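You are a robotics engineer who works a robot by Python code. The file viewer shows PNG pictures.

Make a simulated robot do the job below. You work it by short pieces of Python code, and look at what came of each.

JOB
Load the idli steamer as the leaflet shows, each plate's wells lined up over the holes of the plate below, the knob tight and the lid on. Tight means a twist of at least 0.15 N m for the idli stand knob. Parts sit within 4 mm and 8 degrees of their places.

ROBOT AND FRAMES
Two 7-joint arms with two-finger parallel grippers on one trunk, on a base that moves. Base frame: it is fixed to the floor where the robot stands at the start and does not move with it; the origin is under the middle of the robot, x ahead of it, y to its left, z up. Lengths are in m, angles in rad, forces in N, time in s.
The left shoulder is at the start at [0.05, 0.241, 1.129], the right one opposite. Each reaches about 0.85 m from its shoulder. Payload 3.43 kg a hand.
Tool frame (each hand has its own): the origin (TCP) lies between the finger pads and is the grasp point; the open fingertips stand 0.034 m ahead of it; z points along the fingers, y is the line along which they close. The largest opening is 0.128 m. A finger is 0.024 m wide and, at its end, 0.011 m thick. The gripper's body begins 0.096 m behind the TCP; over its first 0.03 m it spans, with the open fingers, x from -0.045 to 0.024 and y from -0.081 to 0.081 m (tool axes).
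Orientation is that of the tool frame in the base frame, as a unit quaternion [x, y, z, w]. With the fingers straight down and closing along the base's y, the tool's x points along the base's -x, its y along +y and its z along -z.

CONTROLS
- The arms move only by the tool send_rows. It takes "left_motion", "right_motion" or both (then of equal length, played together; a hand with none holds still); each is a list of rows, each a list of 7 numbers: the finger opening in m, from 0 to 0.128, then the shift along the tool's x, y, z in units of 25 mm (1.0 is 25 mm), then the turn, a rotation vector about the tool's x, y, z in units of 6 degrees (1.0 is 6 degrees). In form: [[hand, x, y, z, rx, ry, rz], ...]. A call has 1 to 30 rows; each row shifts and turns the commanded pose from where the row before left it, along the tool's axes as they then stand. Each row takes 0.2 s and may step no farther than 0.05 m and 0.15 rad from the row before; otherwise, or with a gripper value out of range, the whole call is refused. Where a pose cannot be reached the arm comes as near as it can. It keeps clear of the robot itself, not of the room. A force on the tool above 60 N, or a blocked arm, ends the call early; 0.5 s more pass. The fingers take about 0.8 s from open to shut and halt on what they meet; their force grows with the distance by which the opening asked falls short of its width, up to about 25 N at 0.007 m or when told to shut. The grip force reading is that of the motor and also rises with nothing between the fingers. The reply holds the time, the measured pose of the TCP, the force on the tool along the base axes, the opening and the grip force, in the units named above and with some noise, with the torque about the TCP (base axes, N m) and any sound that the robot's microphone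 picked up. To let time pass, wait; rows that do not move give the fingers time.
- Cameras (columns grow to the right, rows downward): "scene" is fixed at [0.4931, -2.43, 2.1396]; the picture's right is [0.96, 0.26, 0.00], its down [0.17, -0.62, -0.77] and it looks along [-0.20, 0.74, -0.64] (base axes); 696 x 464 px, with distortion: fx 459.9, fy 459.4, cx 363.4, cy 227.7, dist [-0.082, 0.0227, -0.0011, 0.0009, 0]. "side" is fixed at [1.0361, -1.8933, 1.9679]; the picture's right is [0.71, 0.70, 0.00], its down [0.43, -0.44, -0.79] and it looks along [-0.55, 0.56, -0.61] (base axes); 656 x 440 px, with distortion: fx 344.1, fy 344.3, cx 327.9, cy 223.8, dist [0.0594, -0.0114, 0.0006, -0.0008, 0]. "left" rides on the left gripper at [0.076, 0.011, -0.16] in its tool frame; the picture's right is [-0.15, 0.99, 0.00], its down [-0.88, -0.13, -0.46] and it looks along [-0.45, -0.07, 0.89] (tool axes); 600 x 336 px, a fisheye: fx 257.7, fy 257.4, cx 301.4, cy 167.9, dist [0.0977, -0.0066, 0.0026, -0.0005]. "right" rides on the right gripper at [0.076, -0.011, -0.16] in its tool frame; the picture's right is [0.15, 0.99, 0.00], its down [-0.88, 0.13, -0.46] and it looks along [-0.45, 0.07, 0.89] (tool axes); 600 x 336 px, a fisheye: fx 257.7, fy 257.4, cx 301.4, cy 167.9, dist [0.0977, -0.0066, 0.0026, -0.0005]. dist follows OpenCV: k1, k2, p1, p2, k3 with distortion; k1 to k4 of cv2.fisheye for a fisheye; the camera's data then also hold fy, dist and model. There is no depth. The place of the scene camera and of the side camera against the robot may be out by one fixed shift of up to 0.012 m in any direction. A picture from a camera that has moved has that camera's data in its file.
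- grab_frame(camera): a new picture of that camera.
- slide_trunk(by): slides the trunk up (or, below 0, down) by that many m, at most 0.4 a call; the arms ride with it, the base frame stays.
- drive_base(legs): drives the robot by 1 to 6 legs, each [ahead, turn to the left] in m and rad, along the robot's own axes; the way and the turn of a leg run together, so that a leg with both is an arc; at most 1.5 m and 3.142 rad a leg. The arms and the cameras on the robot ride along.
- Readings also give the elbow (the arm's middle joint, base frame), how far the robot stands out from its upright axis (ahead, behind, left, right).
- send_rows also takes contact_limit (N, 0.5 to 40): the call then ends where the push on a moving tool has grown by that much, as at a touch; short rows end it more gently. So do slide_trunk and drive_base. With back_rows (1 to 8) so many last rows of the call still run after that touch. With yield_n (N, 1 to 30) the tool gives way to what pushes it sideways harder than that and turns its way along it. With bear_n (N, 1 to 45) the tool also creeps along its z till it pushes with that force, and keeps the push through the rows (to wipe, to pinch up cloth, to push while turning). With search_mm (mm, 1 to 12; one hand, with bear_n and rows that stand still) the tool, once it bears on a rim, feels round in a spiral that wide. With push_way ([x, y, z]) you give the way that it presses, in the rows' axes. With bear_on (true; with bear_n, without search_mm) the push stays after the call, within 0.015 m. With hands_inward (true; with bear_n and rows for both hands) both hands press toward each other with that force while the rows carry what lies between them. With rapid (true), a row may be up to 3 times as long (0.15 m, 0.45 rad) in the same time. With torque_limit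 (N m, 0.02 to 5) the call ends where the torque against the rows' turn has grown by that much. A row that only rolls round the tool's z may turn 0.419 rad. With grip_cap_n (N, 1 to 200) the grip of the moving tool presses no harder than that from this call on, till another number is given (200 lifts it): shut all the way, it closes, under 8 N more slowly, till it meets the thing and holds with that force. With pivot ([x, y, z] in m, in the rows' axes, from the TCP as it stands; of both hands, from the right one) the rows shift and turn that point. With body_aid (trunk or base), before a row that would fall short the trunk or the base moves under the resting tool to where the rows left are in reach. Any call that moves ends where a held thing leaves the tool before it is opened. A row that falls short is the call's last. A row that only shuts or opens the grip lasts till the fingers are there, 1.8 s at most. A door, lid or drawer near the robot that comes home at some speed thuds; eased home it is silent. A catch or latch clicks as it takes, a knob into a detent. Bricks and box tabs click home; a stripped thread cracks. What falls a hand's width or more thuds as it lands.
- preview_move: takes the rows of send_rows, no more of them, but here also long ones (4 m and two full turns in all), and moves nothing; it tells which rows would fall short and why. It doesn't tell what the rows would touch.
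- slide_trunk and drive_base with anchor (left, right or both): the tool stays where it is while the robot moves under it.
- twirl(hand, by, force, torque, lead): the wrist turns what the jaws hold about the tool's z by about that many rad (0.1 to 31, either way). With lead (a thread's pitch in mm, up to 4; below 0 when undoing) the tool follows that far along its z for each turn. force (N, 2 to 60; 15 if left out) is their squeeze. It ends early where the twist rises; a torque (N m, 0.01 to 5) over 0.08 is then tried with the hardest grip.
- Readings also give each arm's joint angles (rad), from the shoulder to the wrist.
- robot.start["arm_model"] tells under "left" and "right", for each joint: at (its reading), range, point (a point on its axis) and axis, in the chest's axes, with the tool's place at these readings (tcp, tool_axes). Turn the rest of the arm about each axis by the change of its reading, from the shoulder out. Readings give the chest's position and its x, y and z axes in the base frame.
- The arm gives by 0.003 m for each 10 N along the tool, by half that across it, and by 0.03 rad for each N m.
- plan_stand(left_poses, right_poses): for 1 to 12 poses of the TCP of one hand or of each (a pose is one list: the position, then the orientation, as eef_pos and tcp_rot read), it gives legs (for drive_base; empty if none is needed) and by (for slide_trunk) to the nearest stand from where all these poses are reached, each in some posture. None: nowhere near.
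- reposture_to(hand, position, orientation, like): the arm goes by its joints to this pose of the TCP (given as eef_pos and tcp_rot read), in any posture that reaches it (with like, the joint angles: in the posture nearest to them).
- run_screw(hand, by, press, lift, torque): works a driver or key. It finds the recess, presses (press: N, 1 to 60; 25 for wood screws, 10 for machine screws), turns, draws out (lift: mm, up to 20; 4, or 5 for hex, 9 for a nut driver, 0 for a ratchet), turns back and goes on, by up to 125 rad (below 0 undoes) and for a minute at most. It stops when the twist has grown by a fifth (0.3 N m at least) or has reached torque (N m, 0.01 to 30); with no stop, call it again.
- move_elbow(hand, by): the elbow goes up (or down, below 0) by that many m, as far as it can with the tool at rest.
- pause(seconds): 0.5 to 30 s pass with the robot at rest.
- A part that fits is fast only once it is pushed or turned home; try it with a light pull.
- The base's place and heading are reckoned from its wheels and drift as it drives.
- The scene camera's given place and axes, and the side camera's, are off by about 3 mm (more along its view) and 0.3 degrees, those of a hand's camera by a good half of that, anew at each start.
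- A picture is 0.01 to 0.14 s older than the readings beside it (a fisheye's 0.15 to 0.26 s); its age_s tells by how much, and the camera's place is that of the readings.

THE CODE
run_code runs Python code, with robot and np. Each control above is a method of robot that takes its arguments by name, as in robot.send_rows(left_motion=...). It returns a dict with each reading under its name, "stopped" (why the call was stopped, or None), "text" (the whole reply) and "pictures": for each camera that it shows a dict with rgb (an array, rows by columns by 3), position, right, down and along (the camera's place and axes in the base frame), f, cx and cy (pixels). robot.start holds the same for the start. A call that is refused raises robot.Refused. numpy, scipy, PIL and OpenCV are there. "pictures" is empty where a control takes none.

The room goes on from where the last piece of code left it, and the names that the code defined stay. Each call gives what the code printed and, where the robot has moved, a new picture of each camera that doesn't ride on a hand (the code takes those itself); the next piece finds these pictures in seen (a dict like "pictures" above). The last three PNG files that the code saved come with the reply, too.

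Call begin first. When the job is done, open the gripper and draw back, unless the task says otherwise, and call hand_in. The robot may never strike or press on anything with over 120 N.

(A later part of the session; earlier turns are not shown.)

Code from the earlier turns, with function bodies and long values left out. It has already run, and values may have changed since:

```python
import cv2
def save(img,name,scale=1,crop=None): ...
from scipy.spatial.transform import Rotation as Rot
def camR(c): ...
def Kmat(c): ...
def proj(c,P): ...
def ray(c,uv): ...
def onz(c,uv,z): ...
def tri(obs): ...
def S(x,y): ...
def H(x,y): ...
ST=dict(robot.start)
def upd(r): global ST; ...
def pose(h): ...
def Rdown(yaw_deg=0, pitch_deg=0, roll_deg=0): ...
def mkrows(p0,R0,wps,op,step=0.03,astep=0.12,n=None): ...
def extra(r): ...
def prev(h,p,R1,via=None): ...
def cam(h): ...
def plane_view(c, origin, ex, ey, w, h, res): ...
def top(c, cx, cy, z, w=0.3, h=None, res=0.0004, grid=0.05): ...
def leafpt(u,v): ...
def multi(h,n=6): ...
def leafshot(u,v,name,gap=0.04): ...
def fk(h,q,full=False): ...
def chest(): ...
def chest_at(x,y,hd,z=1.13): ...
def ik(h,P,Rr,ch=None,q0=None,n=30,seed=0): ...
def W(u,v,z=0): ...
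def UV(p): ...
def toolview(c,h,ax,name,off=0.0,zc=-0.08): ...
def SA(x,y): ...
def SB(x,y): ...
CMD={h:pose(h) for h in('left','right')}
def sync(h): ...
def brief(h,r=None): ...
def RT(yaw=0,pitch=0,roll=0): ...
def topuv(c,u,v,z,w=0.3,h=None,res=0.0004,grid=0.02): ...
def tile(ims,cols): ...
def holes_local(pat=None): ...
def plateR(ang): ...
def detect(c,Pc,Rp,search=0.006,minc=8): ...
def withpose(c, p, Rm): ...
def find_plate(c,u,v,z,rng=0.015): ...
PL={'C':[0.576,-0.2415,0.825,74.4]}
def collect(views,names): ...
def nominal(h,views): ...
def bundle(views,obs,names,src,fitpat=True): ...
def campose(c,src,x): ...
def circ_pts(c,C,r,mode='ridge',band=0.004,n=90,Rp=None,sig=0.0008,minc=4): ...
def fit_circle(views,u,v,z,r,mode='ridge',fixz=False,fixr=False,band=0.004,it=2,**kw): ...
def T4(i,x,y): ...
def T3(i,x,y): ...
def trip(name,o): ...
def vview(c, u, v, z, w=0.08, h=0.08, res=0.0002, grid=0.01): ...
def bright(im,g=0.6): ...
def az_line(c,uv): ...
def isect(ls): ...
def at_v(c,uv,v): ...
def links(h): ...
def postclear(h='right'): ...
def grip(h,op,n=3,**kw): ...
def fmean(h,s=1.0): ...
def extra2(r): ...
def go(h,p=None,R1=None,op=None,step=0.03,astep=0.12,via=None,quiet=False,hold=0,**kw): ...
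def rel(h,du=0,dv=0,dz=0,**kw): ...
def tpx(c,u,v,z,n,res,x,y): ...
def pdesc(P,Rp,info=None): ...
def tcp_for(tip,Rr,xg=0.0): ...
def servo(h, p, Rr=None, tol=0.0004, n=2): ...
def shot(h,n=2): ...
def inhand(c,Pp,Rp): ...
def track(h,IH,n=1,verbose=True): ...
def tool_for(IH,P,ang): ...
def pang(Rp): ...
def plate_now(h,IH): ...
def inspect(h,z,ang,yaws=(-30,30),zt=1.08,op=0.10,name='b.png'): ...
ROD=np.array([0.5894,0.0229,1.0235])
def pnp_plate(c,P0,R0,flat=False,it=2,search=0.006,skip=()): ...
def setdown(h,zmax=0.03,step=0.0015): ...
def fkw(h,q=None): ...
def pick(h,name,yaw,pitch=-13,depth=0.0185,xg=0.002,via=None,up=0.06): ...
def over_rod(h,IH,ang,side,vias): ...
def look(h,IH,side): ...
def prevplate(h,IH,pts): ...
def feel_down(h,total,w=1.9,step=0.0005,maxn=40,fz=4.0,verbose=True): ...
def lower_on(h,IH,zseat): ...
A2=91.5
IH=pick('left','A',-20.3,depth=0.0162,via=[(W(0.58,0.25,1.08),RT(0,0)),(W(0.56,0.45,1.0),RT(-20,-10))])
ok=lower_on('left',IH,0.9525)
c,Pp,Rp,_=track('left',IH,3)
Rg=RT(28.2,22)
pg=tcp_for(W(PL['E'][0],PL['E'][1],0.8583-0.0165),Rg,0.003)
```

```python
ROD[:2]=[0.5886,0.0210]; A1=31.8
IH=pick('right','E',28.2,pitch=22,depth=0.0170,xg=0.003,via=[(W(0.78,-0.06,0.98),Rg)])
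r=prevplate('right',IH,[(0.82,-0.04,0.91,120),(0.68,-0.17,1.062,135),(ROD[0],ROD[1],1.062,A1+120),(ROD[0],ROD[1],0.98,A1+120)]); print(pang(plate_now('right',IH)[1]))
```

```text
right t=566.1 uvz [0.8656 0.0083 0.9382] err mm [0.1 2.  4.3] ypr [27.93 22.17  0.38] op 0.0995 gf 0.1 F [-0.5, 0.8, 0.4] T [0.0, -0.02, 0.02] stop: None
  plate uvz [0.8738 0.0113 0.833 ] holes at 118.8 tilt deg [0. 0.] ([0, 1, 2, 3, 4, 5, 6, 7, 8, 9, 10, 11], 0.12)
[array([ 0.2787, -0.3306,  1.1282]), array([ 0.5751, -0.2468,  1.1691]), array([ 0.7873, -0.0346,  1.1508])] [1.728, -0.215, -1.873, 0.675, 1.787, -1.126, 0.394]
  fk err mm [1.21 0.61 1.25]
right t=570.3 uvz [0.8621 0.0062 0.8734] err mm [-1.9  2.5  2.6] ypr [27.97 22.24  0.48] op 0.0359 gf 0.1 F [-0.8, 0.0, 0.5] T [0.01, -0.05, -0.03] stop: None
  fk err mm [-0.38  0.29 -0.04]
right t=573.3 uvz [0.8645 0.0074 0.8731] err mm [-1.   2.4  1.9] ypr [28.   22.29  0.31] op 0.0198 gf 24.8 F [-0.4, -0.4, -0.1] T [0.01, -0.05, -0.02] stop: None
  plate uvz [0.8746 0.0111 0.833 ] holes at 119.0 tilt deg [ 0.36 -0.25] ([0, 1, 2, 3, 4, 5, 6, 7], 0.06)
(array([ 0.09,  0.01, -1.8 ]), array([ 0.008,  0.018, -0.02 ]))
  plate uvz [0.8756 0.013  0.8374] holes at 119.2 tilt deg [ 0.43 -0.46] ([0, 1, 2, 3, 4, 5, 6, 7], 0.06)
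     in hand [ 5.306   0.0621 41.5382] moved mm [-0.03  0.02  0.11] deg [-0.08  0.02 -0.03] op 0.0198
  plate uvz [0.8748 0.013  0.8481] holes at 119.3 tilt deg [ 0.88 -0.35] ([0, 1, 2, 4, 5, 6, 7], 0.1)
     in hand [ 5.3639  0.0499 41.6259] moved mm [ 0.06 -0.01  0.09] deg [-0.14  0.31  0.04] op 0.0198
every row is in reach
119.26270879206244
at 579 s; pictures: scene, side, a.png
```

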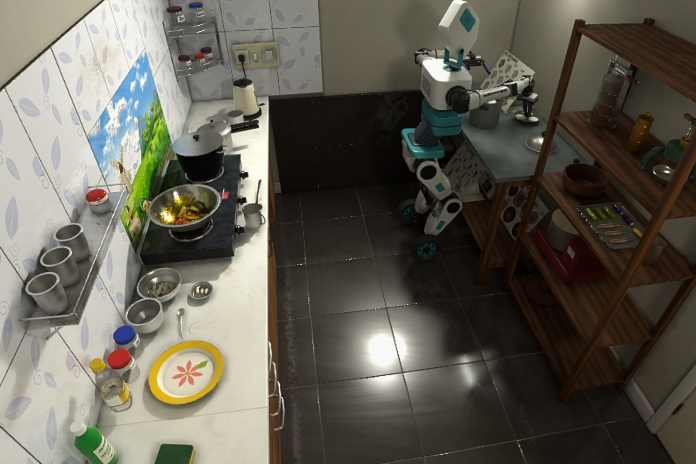

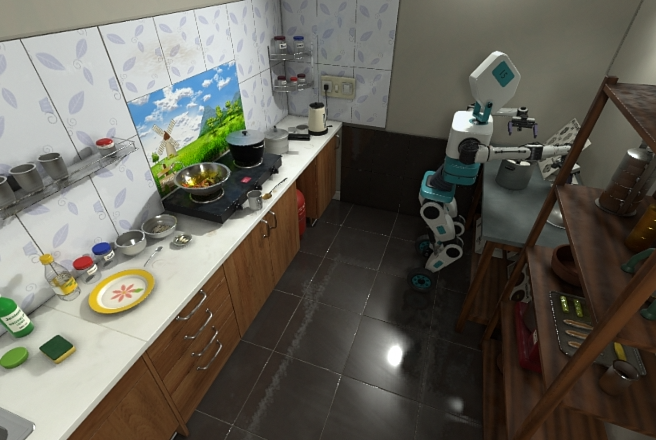

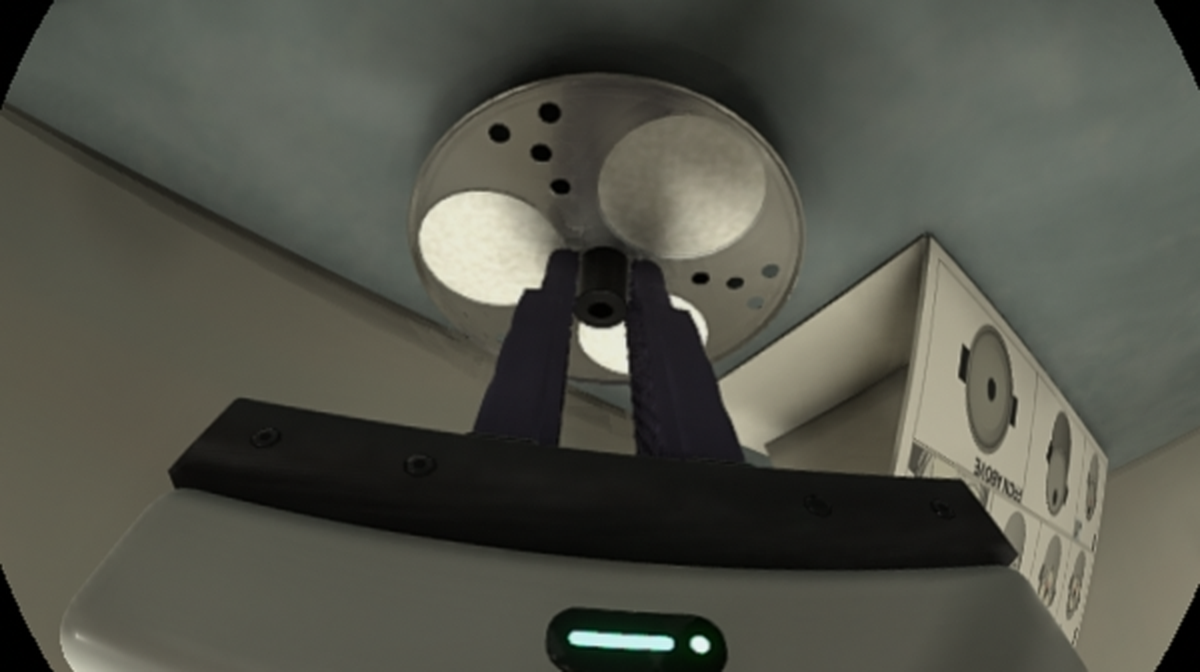

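```python
CMD['right']=fkw('right')
IH=(IH[0],Rot.from_rotvec([0,np.radians(-0.4),0])*IH[1])
over_rod('right',IH,A1+120,'left',[(0.82,-0.04,0.91,120),(0.68,-0.17,1.062,135)]); print(ST['right_joint angles'])
```

```text
right t=581.0 uvz [ 0.8101 -0.0452  0.9506] err mm [-0.3 -0.3  0.1] ypr [29.27 22.23 -0.3 ] op 0.0198 gf 25.5 F [0.8, 0.8, -1.8] T [-0.02, 0.03, 0.05] stop: None
right t=585.6 uvz [ 0.6711 -0.1775  1.1013] err mm [-0.9 -0.2 -1.2] ypr [44.13 22.48 -0.43] op 0.0198 gf 24.9 F [0.2, -0.8, -1.9] T [-0.03, -0.04, -0.01] stop: None
right t=589.1 uvz [0.5824 0.0099 1.103 ] err mm [-0.7 -1.8  0.5] ypr [61.18 22.46 -0.4 ] op 0.0198 gf 24.8 F [1.1, -0.5, -1.6] T [-0.01, -0.04, -0.03] stop: None
right t=591.0 uvz [0.5846 0.0095 1.0759] err mm [ 1.6 -2.2 -0.6] ypr [61.18 22.46 -0.4 ] op 0.0198 gf 25.2 F [-0.5, 0.3, -2.5] T [-0.03, 0.0, -0.02] stop: None
  fk err mm [ 0.7  -0.06  1.42]
  plate uvz [0.5892 0.0249 1.0327] holes at 33.5 tilt deg [-2.35 -5.35] ([0, 1, 2, 3, 7], 0.2)
     in hand [ 3.1764  1.0716 45.0537] moved mm [-2.19  1.02  3.43] deg [-0.8  -5.59 -1.08] op 0.0198
  plate uvz [0.5885 0.0215 1.0351] holes at 32.1 tilt deg [ 0.01 -0.3 ] None
[2.197, 0.178, -1.632, 1.827, 1.962, -1.145, 0.588]
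at 593 s; pictures: scene, side, a.png, b.png
```

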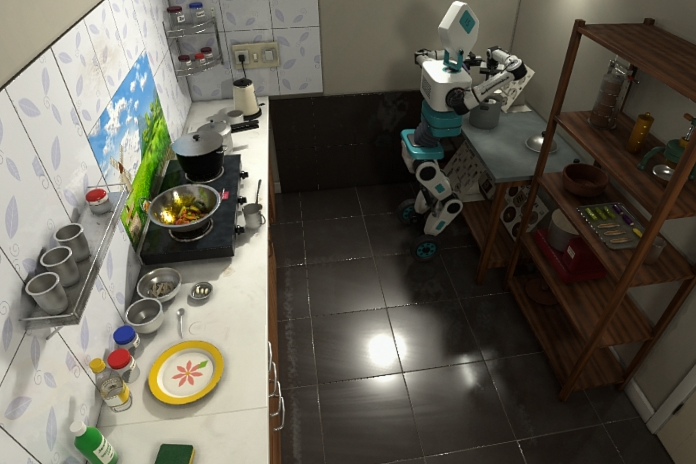

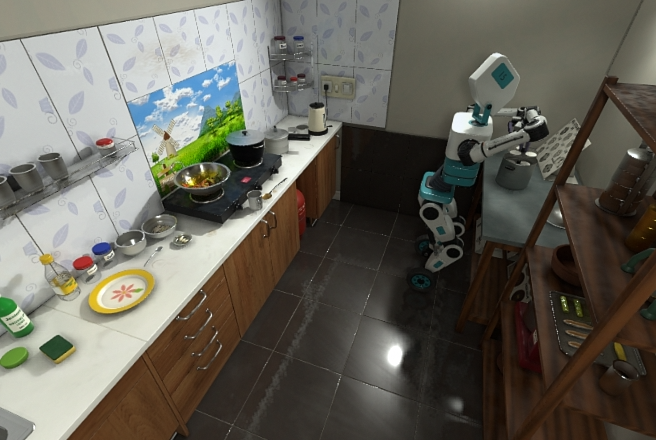

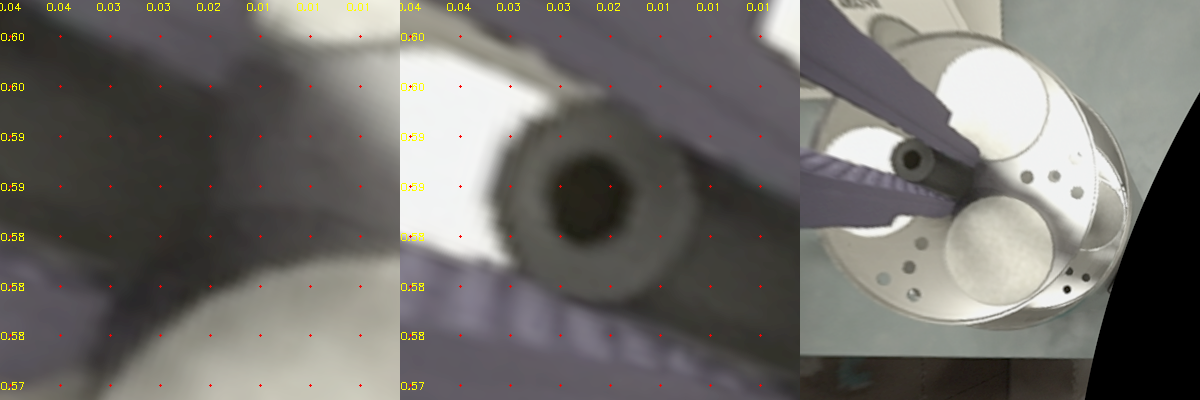

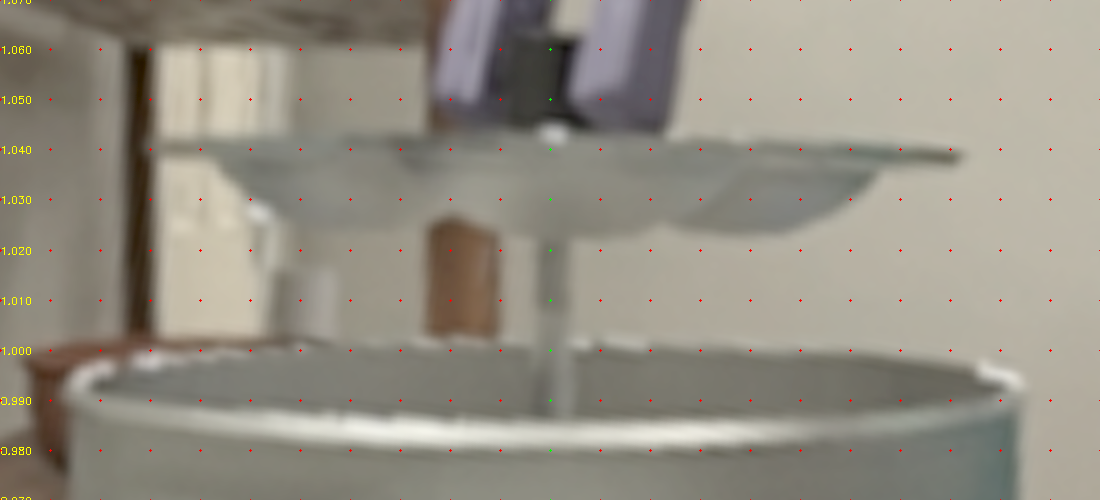

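```python
rel('right',0.0002,-0.0004,0,quiet=True)
ok=lower_on('right',IH,0.9815); print(ok)
c,Pp,Rp,_=track('right',IH,3); save(bright(vview(shot('left',3),ROD[0],ROD[1],1.01,0.22,0.1,0.0002)),'a.png')
if ok and abs(UV(plate_now('right',IH)[0])[2]-0.9815)<0.003:
    grip('right',0.030,4); rel('right',0,0,0.065,step=0.006,contact_limit=3)
    vs,out=inspect('right',0.9815,A1,yaws=(90,30,-30),zt=1.085)
    save(bright(vview(shot('left',3),ROD[0],ROD[1],1.01,0.22,0.1,0.0002)),'c.png')
```

```text
> stopped in row 10 (right hand): the force on the tool changed by as much as was asked; the commanded pose now lies on the row's line, as far along as the tool got
  plate uvz [0.5885 0.0209 1.0242] holes at 32.1 tilt deg [-0.08 -0.39] None
   F [-0.05  1.87 -1.57] fk [0.5835 0.0109 1.0651]
   F [-0.03  1.78 -1.06] fk [0.5835 0.0109 1.0651]
   F [ 0.07 -0.18 -1.55] fk [0.5821 0.0122 1.0649]
   F [ 0.67  1.24 -1.08] fk [0.5827 0.0111 1.0643]
   F [-0.13  0.52 -1.8 ] fk [0.5832 0.0118 1.0627]
   F [ 0.23  0.4  -1.94] fk [0.5834 0.0113 1.0632]
   F [-0.17  0.   -2.3 ] fk [0.583  0.012  1.0621]
   F [-0.17  0.22 -2.02] fk [0.583  0.012  1.0621]
   F [ 0.04 -0.12 -1.52] fk [0.583  0.012  1.0621]
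  plate uvz [0.5887 0.0219 1.0023] holes at 32.2 tilt deg [-0.04 -0.32] None
  plate uvz [0.5884 0.0208 0.9899] holes at 32.2 tilt deg [-0.05 -0.33] None
   > stopped in row 9 (right hand): the force on the tool changed by as much as was asked; the commanded pose now lies on the row's line, as far along as the tool got
right t=613.2 uvz [0.5845 0.0128 1.0227] err mm [ 1.4 -1.6  0.4] ypr [61.01 22.46 -0.37] op 0.0198 gf 25.1 F [0.0, 0.5, -2.1] T [-0.04, 0.01, 0.0] stop: stopped in row 9 (right hand): the force on the tool changed by as much as was asked; the commanded pose now lies on the row's line, as far along as the tool got
    [-0.31 -0.32 -1.76] [-0.014  0.017 -0.01 ] [0.5838 0.013  1.0216]
    [-0.47 -0.02 -0.38] [-0.017 -0.014  0.   ] [0.584  0.0118 1.0211]
  plate uvz [0.5895 0.0214 0.9806] holes at 32.1 tilt deg [-0.04 -0.33] None
True
  plate uvz [0.5899 0.0221 0.9804] holes at 33.0 tilt deg [ 0.39 -0.72] ([0, 1, 2, 3, 4, 6], 0.08)
     in hand [ 4.8854  0.2329 42.3934] moved mm [-0.48  0.18  0.77] deg [-0.9  -0.11 -0.58] op 0.0198
right t=617.4 uvz [0.5844 0.0126 1.0199] err mm [ 1.3 -1.7 -2. ] ypr [61.2  22.54 -0.49] op 0.0295 gf 0.1 F [1.3, 0.3, 2.4] T [-0.05, 0.05, 0.01] stop: None
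right t=620.6 uvz [0.5845 0.0121 1.0867] err mm [ 1.4 -2.2 -0.2] ypr [61.01 22.46 -0.37] op 0.0296 gf 0.1 F [0.0, 0.3, -0.5] T [0.01, 0.02, 0.01] stop: None
  plate uvz [0.589  0.0204 0.9819] holes at 31.8 tilt deg [-0.1   0.47] ([0, 1, 2, 4, 5, 6, 7, 8, 9, 10, 11], 0.07)
   pot (array([0.5901, 0.0224, 0.9941, 0.0903]), 0.02, [79])
  plate uvz [0.5885 0.0205 0.9813] holes at 31.7 tilt deg [-0.59  0.01] ([0, 1, 2, 3, 4, 5, 6, 7, 8, 9, 11], 0.14)
   pot (array([0.5897, 0.0223, 0.9941, 0.0903]), 0.18, [79])
  plate uvz [0.5885 0.0204 0.9818] holes at 31.8 tilt deg [0.65 0.08] ([0, 1, 2, 3, 4, 6, 7, 9, 10], 0.11)
   pot (array([0.5896, 0.0224, 0.9936, 0.0903]), 0.18, [78])
at 629 s; pictures: scene, side, a.png, b.png, c.png
```

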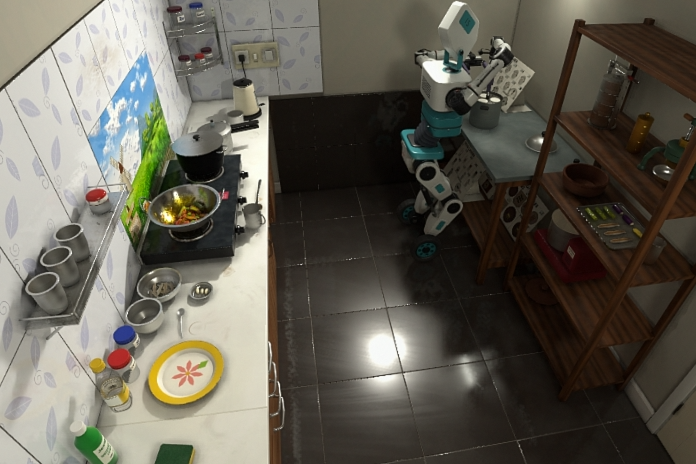

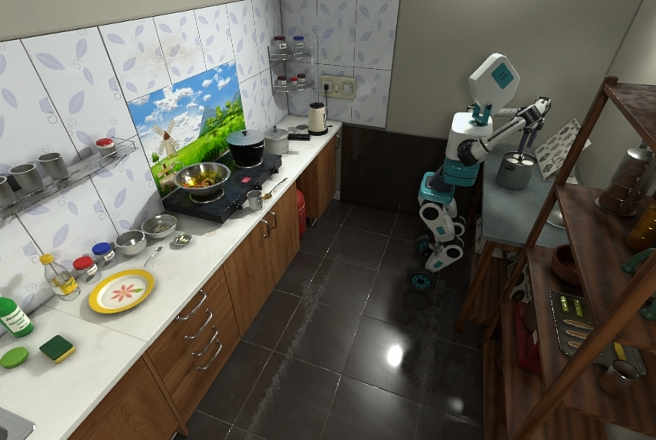

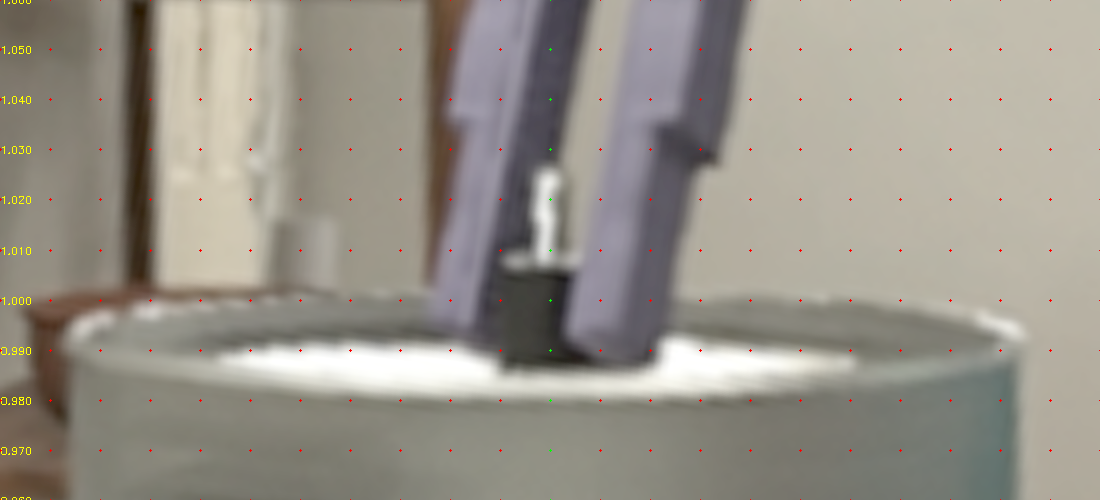

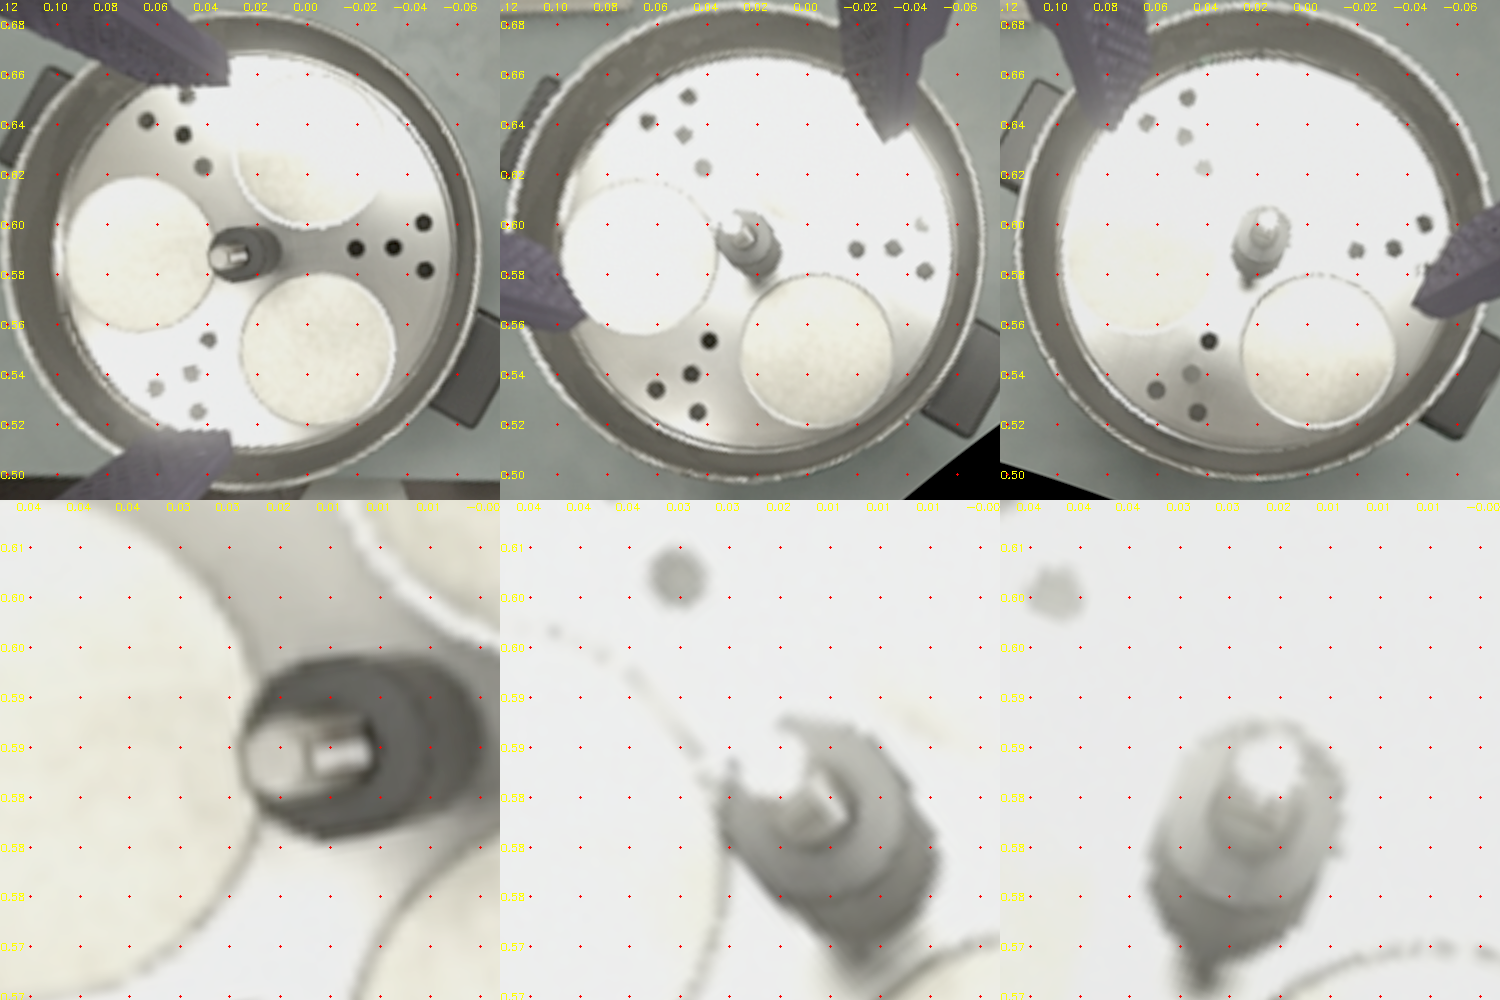

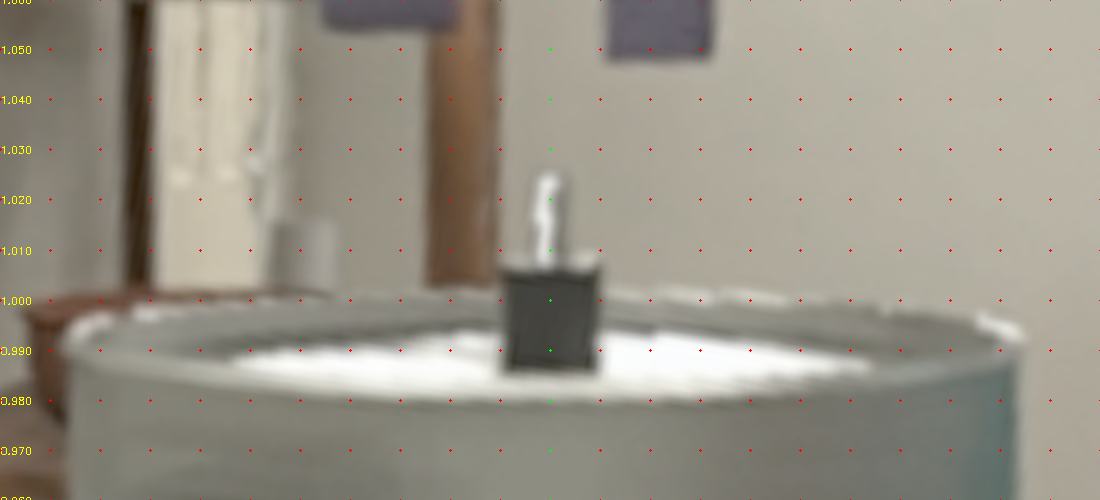

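```python
KN=np.array([0.9162,-0.5165,0.843])
go('right',W(0.70,-0.30,1.05),RT(-30,15),op=0.06)
Rk=RT(-30,22); pk=tcp_for(W(KN[0],KN[1],0.826),Rk,0.004)
prev('right',pk,Rk,via=[(W(0.83,-0.45,0.97),Rk),(pk+W(0,0,0.05),Rk)])
go('right',W(0.83,-0.45,0.97),Rk); postclear(); k1=shot('right',3)
go('right',pk+W(0,0,0.045),Rk,step=0.015); postclear(); k2=shot('right',3); print(UV(k2['fk'][0]-k2['cmd'][0]))
save(bright(tile([vview(c,KN[0],KN[1],0.835,0.06,0.08,0.00015,0.005) for c in(k1,k2)]+[topuv(k2,KN[0],KN[1],0.843,0.06,0.08,0.00015,0.005)],3),0.5),'a.png'); save(k2,'b.png',2)
```

```text
right t=631.5 uvz [ 0.6998 -0.3037  1.0507] err mm [-0.2 -3.7  0.7] ypr [-29.88  14.94   0.58] op 0.0593 gf 0.0 F [-0.1, -0.1, -0.2] T [0.01, -0.04, -0.06] stop: None
every row is in reach
right t=633.6 uvz [ 0.8302 -0.4526  0.9685] err mm [ 0.2 -2.6 -1.5] ypr [-29.7   21.79   0.4 ] op 0.0593 gf 0.0 F [0.1, 0.0, 0.5] T [-0.01, 0.0, 0.02] stop: None
elbow [ 0.4863 -0.54    1.2262] wrist [ 0.7546 -0.4105  1.1859] axis to post centre 0.138
right t=636.1 uvz [ 0.911  -0.5109  0.9013] err mm [ 2.6  1.1 -2.7] ypr [-29.7   21.79   0.4 ] op 0.0593 gf 0.1 F [-0.6, -0.9, 0.1] T [-0.03, 0.0, -0.02] stop: None
elbow [ 0.5389 -0.4962  1.1656] wrist [ 0.8347 -0.4698  1.1187] axis to post centre 0.130
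[ 0.0031 -0.0005 -0.0019]
at 637 s; pictures: scene, side, a.png, b.png
```

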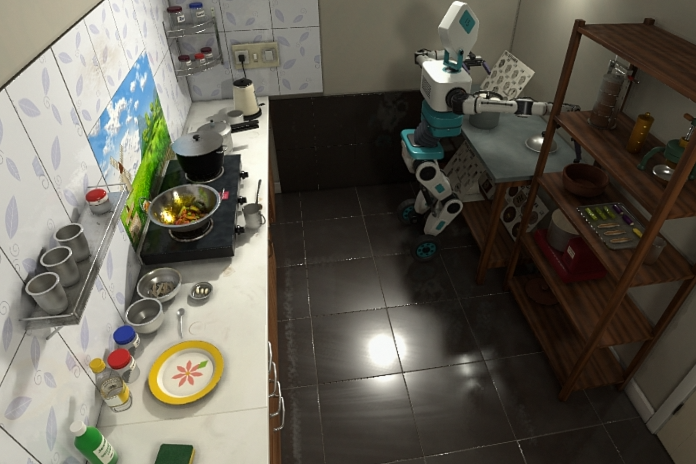

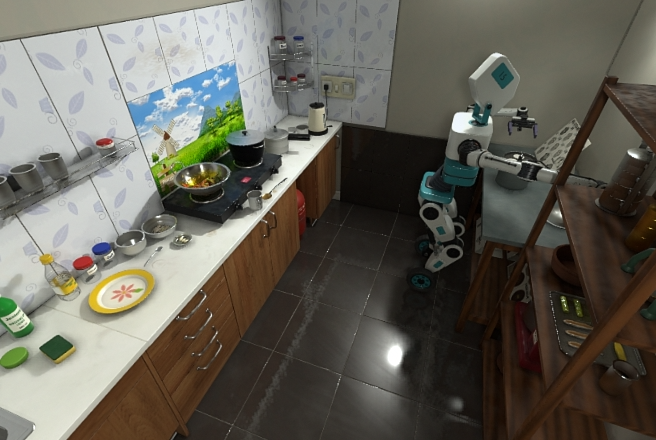

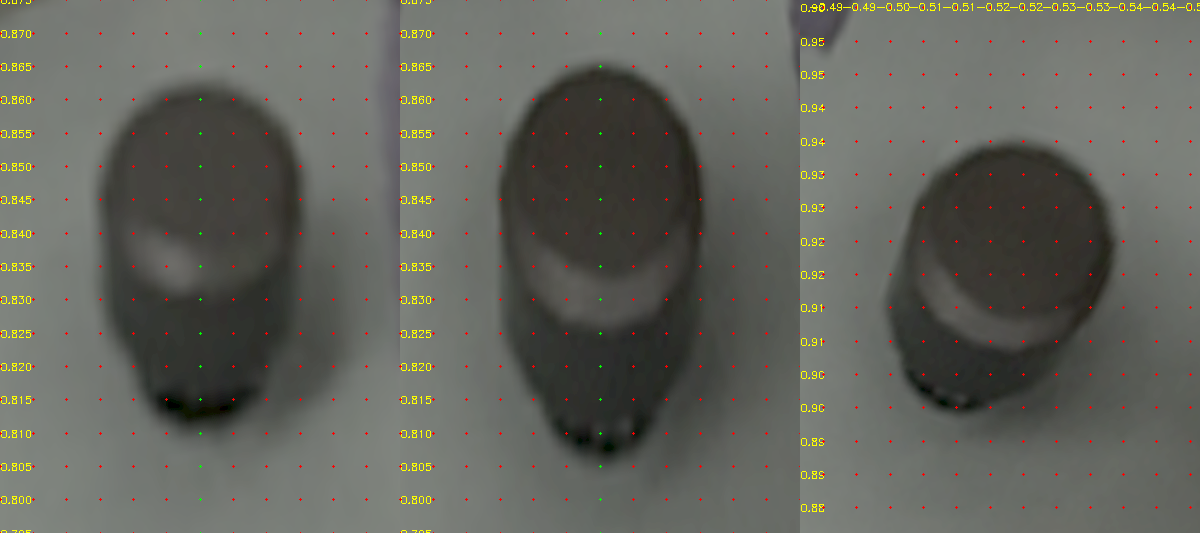

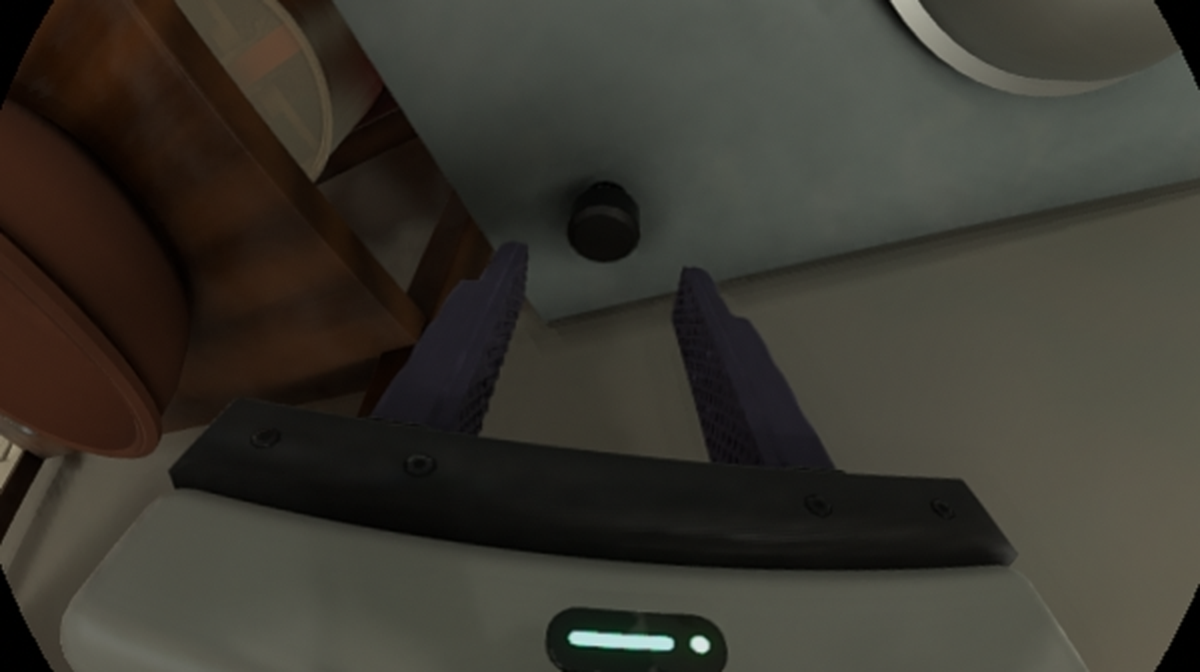

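```python
servo('right',pk+W(0,0,0.045),n=1)
rel('right',0,0,-0.04,op=0.046,step=0.005,contact_limit=3,hold=2); servo('right',pk+W(0,0,0.005),n=1)
rel('right',0,0,-0.005,step=0.001,contact_limit=2,hold=2); print(UV(fkw('right')[0]-pk))
grip('right',0.0,5); print(fmean('right')); k3=shot('right',3); GK=fkw('right')
rel('right',0,0,0.006,step=0.001); rel('right',0,0,0.012,step=0.004); print(fmean('right')); k4=shot('right',3)
save(bright(tile([k3['rgb'][80:220,230:370],k4['rgb'][80:220,230:370]],2),0.5),'a.png',4)
```

```text
fk err mm [ 0.86 -0.1  -0.64]
right t=639.4 uvz [ 0.9089 -0.5119  0.865 ] err mm [ 3.6 -0.4 -1. ] ypr [-29.68  22.02   0.29] op 0.0455 gf 0.0 F [-0.8, -0.1, 1.0] T [-0.02, 0.01, 0.02] stop: None
  fk err mm [1.31 0.18 1.04]
right t=641.7 uvz [ 0.9081 -0.512   0.8579] err mm [ 4.  -1.6 -1.4] ypr [-29.68  22.02   0.29] op 0.0455 gf 0.1 F [-0.3, 0.0, -0.5] T [0.0, 0.0, -0.01] stop: None
[-0.0014  0.0005 -0.0008]
right t=643.3 uvz [ 0.9081 -0.512   0.8579] err mm [ 4.  -1.6 -1.4] ypr [-29.68  22.02   0.29] op 0.0299 gf 24.8 F [0.2, 0.6, 0.7] T [-0.03, 0.0, 0.0] stop: None
(array([ 0.17,  0.  , -0.21]), array([-0.008, -0.018,  0.01 ]))
right t=646.3 uvz [ 0.9064 -0.5116  0.8646] err mm [ 2.3 -1.2 -0.7] ypr [-29.68  22.02   0.29] op 0.0299 gf 24.8 F [0.3, -0.8, -0.5] T [0.0, 0.02, 0.0] stop: None
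right t=647.3 uvz [ 0.9071 -0.511   0.8752] err mm [ 3.  -0.6 -2.1] ypr [-29.82  22.02   0.43] op 0.0299 gf 24.6 F [0.1, -0.2, -1.0] T [-0.01, -0.03, 0.01] stop: None
(array([-0.09,  0.06, -0.06]), array([0.003, 0.031, 0.04 ]))
at 649 s; pictures: scene, side, a.png
```

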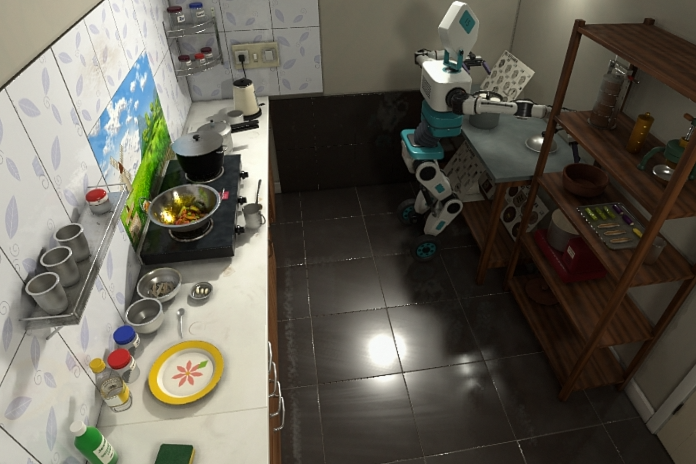

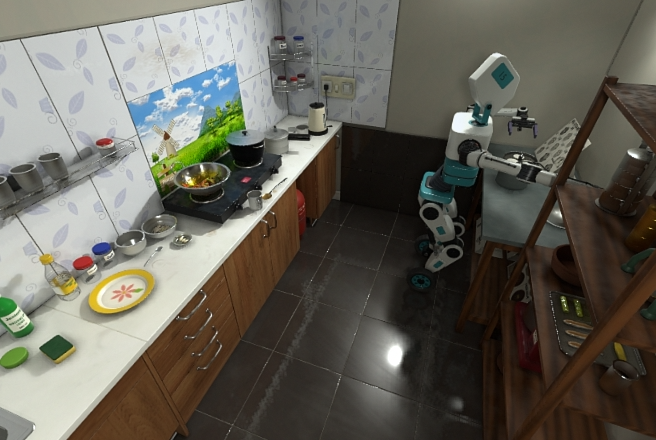

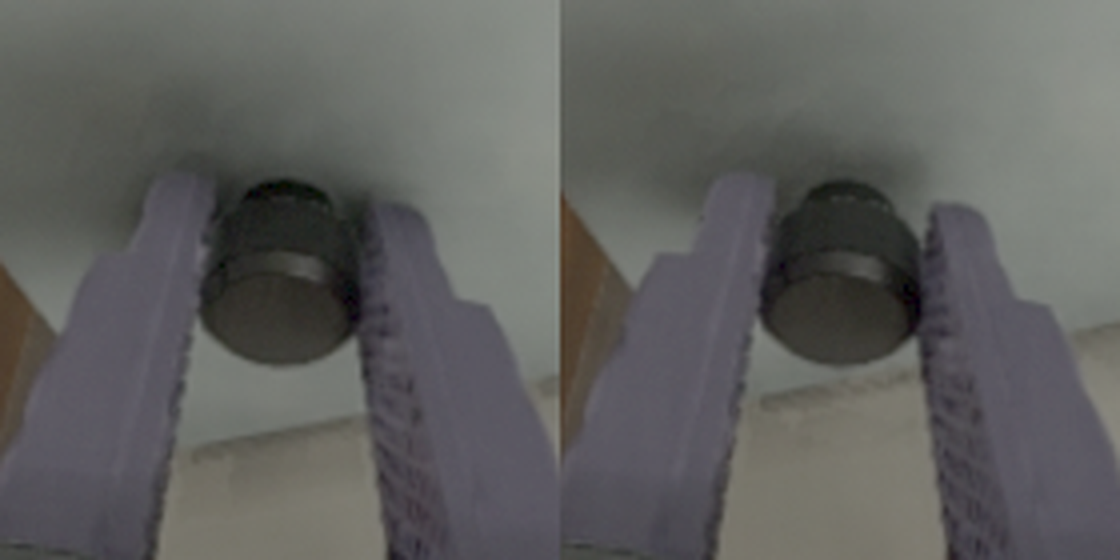

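```python
KIH=GK[1].inv().apply(W(KN[0],KN[1],0.848)-GK[0]); print(KIH)
CMD['right']=fkw('right'); Rk2=GK[1]
pd=W(0.655,-0.26,0.848)-Rk2.apply(KIH)
go('right',pd+W(0,0,0.04),Rk2,via=[(W(0.88,-0.50,0.94),None),(W(0.72,-0.42,0.95),None)],step=0.02)
go('right',pd+W(0,0,0.008),step=0.006,contact_limit=2,hold=2)
r=rel('right',0,0,-0.016,step=0.001,contact_limit=1.5); print(fmean('right'),UV(fkw('right')[0]-pd),np.degrees((fkw('right')[1]*Rk2.inv()).as_rotvec()))
k5=shot('right',3); save(bright(tile([k4['rgb'][80:220,230:370],k5['rgb'][80:220,230:370]],2),0.5),'a.png',4)
```

```text
[-0.0053  0.0007  0.0134]
right t=653.9 uvz [ 0.6486 -0.2567  0.8992] err mm [ 2.6 -1.   0.7] ypr [-29.8   22.02   0.31] op 0.0299 gf 24.4 F [0.3, -0.5, -1.1] T [0.04, -0.02, 0.01] stop: None
right t=655.7 uvz [ 0.6478 -0.2549  0.8665] err mm [1.7 0.8 0. ] ypr [-29.65  21.92   0.16] op 0.0299 gf 24.8 F [0.6, 0.3, -1.0] T [0.01, 0.02, 0.02] stop: None
   > stopped in row 11 (right hand): the force on the tool changed by as much as was asked; the commanded pose now lies on the row's line, as far along as the tool got
right t=658.3 uvz [ 0.6476 -0.2543  0.8585] err mm [ 1.6  1.4 -0.1] ypr [-29.68  22.02   0.29] op 0.0298 gf 25.3 F [-0.2, -0.6, 0.3] T [0.01, 0.02, 0.0] stop: stopped in row 11 (right hand): the force on the tool changed by as much as was asked; the commanded pose now lies on the row's line, as far along as the tool got
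(array([-0.04, -0.  ,  0.12]), array([-0.001,  0.022,  0.03 ])) [ 0.0016  0.0007 -0.0004] [ 0.0331  0.1285 -0.0022]
at 660 s; pictures: scene, side, a.png
```

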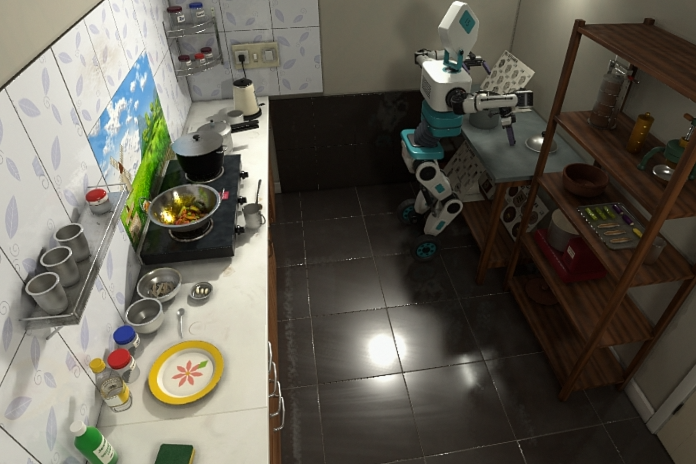

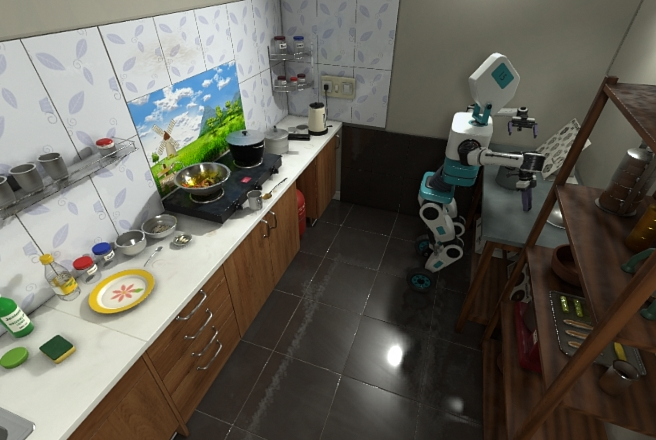

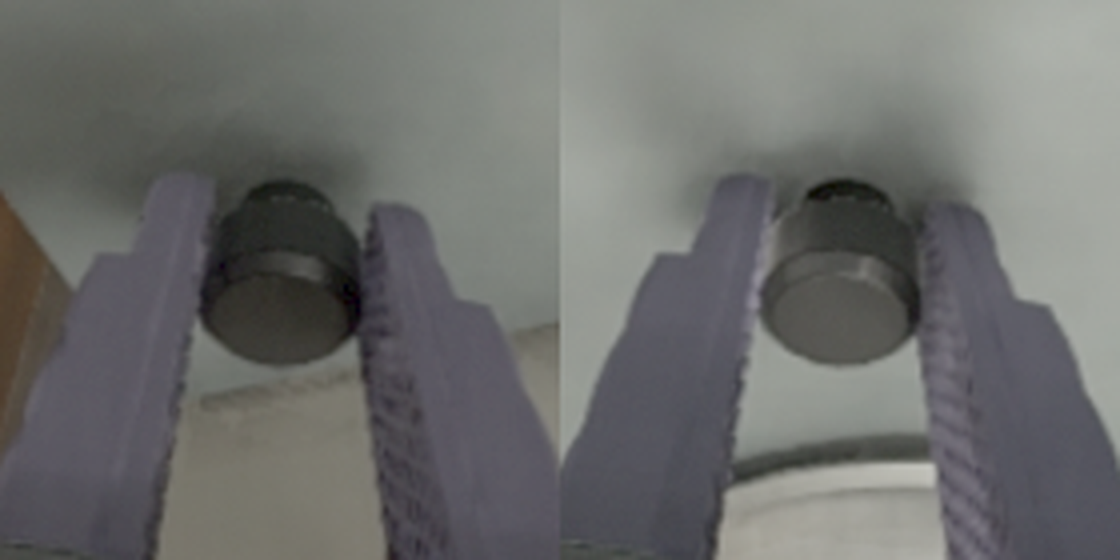

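```python
grip('right',0.046,4); rel('right',0,0,0.04,step=0.008)
KV=[]
for yaw in(-30,60,150):
    go('right',W(0.6562,-0.2595,0.905),RT(yaw),op=0.06,quiet=True); KV.append(shot('right',3))
    if yaw==-30: CMD['right']=fkw('right')
print(fit_circle(KV,0.6565,-0.2593,0.8445,0.015,'up',band=0.002,n=48,sig=0.0005,fixr=True))
save(bright(tile([topuv(c,0.6565,-0.2593,0.848,0.06,0.06,0.00015,0.005) for c in KV],3),0.5),'a.png'); print(ST['right_joint angles'])
```

```text
right t=661.0 uvz [ 0.6477 -0.2544  0.8585] err mm [ 1.6  1.3 -0.1] ypr [-29.68  22.02   0.29] op 0.0458 gf 0.1 F [0.1, 1.2, 0.8] T [-0.01, 0.0, 0.01] stop: None
right t=662.4 uvz [ 0.6496 -0.2544  0.8996] err mm [3.5 1.3 1. ] ypr [-29.8   21.91   0.31] op 0.0458 gf 0.1 F [-0.9, -0.1, 0.3] T [-0.01, 0.05, -0.04] stop: None
(array([ 0.6586, -0.2603,  0.8436,  0.015 ]), 0.3, [23, 20, 28])
[1.785, 0.73, -1.792, 1.916, 1.689, -1.447, -1.463]
at 672 s; pictures: scene, side, a.png
```

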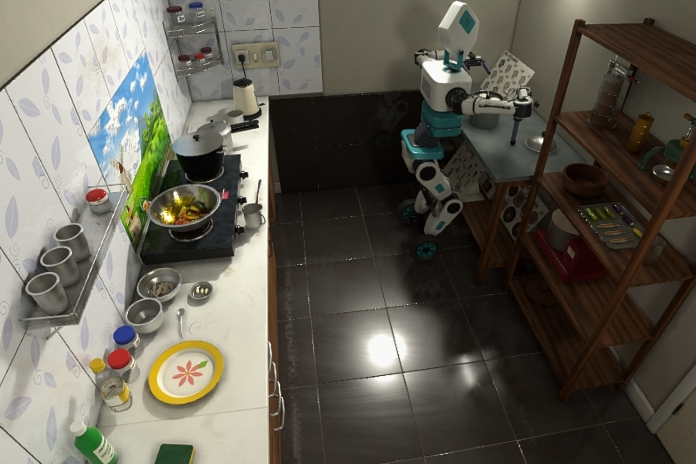

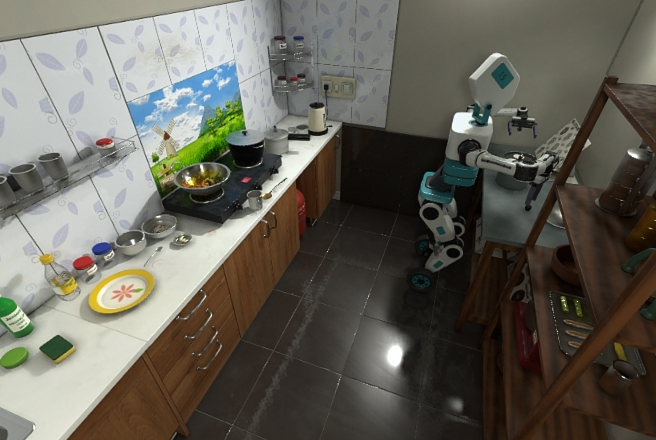

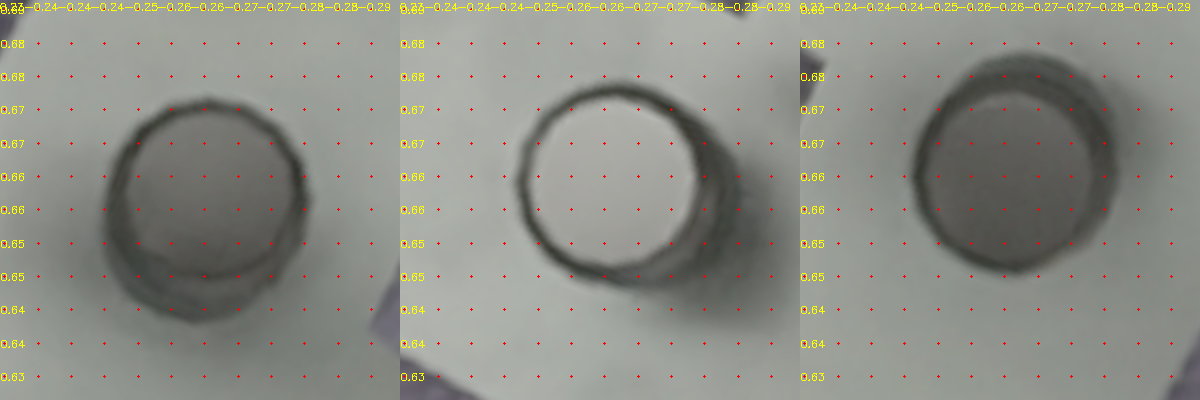

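```python
def servoR(h,Rr):
    e=Rr*fkw(h)[1].inv(); go(h,CMD[h][0],e*CMD[h][1],quiet=True,hold=2); CMD[h]=(CMD[h][0],Rr)
    print('  rot err deg',np.round(np.degrees(UV((Rr*fkw(h)[1].inv()).as_rotvec())),2))
K=W(0.6588,-0.2609,0.8570)
go('right',K+W(0,0,0.04),RT(100),op=0.046,hold=2); servoR('right',RT(100)); servo('right',K+W(0,0,0.04),n=1)
rel('right',0,0,-0.04,step=0.005,contact_limit=2,hold=2); servo('right',K)
grip('right',0.0,5); grip('right',0.044,4)
go('right',None,RT(190),hold=2); servoR('right',RT(190)); servo('right',K)
grip('right',0.0,5); print(fmean('right')); GK=fkw('right'); k3=shot('right',3)
rel('right',0,0,0.004,step=0.001,quiet=True); rel('right',0,0,0.02,step=0.004); k4=shot('right',3); print(ST['right_joint angles'])
def toolplane(c,z,w=0.06,res=0.00015,grid=0.005):
    p,Rr=c['fk']; M=Rr.as_matrix(); im=plane_view(c,p+M[:,2]*z,M[:,1],-M[:,0],w,w,res).copy(); N=im.shape[0]
    for a in np.arange(-5,6)*grid:
        for b in np.arange(-5,6)*grid: cv2.drawMarker(im,(int(round(a/res+(N-1)/2)),int(round(b/res+(N-1)/2))),(255,0,0) if abs(a)>1e-6 and abs(b)>1e-6 else (0,255,0),cv2.MARKER_CROSS,3,1)
    return im
save(bright(tile([toolplane(k3,UV(GK[0])[2]-0.8465),toolplane(k4,UV(GK[0])[2]-0.8465)],2),0.5),'a.png'); print(UV(GK[0]))
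```

```text
right t=673.6 uvz [ 0.6588 -0.2609  0.8987] err mm [-0.  -0.   1.7] ypr [99.86 -0.26 -0.01] op 0.046 gf 0.0 F [0.0, -0.3, 0.0] T [0.01, 0.02, 0.02] stop: None
  rot err deg [-0.21  0.06  0.09]
  fk err mm [-0.84  0.39 -1.09]
right t=677.2 uvz [ 0.6594 -0.2601  0.8581] err mm [0.1 0.  1.4] ypr [99.86  0.15 -0.05] op 0.046 gf 0.1 F [-0.4, -0.7, 0.3] T [0.02, -0.02, 0.01] stop: None
  fk err mm [-0.51  0.21  0.04]
right t=680.2 uvz [ 0.6588 -0.2609  0.8559] err mm [-0.5 -0.1 -0.2] ypr [99.86  0.15 -0.05] op 0.0304 gf 24.9 F [-0.3, -0.3, -0.8] T [0.0, -0.01, 0.01] stop: None
right t=681.6 uvz [ 0.6588 -0.2609  0.8559] err mm [-0.5 -0.1 -0.2] ypr [99.86  0.15 -0.05] op 0.0444 gf 0.0 F [-1.5, -0.4, 0.4] T [0.05, 0.02, 0.0] stop: None
right t=684.9 uvz [ 0.6592 -0.2614  0.8583] err mm [-0.1 -0.6  2.2] ypr [-169.58   -0.14   -0.07] op 0.0444 gf 0.0 F [0.1, -0.5, 0.2] T [-0.03, -0.01, 0.01] stop: None
  rot err deg [-0.01  0.03  0.13]
  fk err mm [ 0.54  0.82 -0.39]
right t=688.6 uvz [ 0.6584 -0.2612  0.856 ] err mm [-0.1 -0.4  0.8] ypr [-170.27   -0.11    0.03] op 0.0307 gf 25.1 F [-0.5, -0.8, 0.6] T [0.01, -0.03, 0.01] stop: None
(array([ 0.19,  0.08, -0.02]), array([-0.044, -0.024,  0.04 ]))
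right t=692.6 uvz [ 0.6593 -0.2603  0.8816] err mm [0.7 0.5 2.4] ypr [-170.27   -0.11    0.03] op 0.0307 gf 25.1 F [0.6, 0.5, 0.1] T [0.0, 0.04, 0.02] stop: None
[1.731, 0.726, -1.829, 1.904, 1.635, -1.389, -2.159]
[ 0.6588 -0.2613  0.8574]
at 693 s; pictures: scene, side, a.png
```

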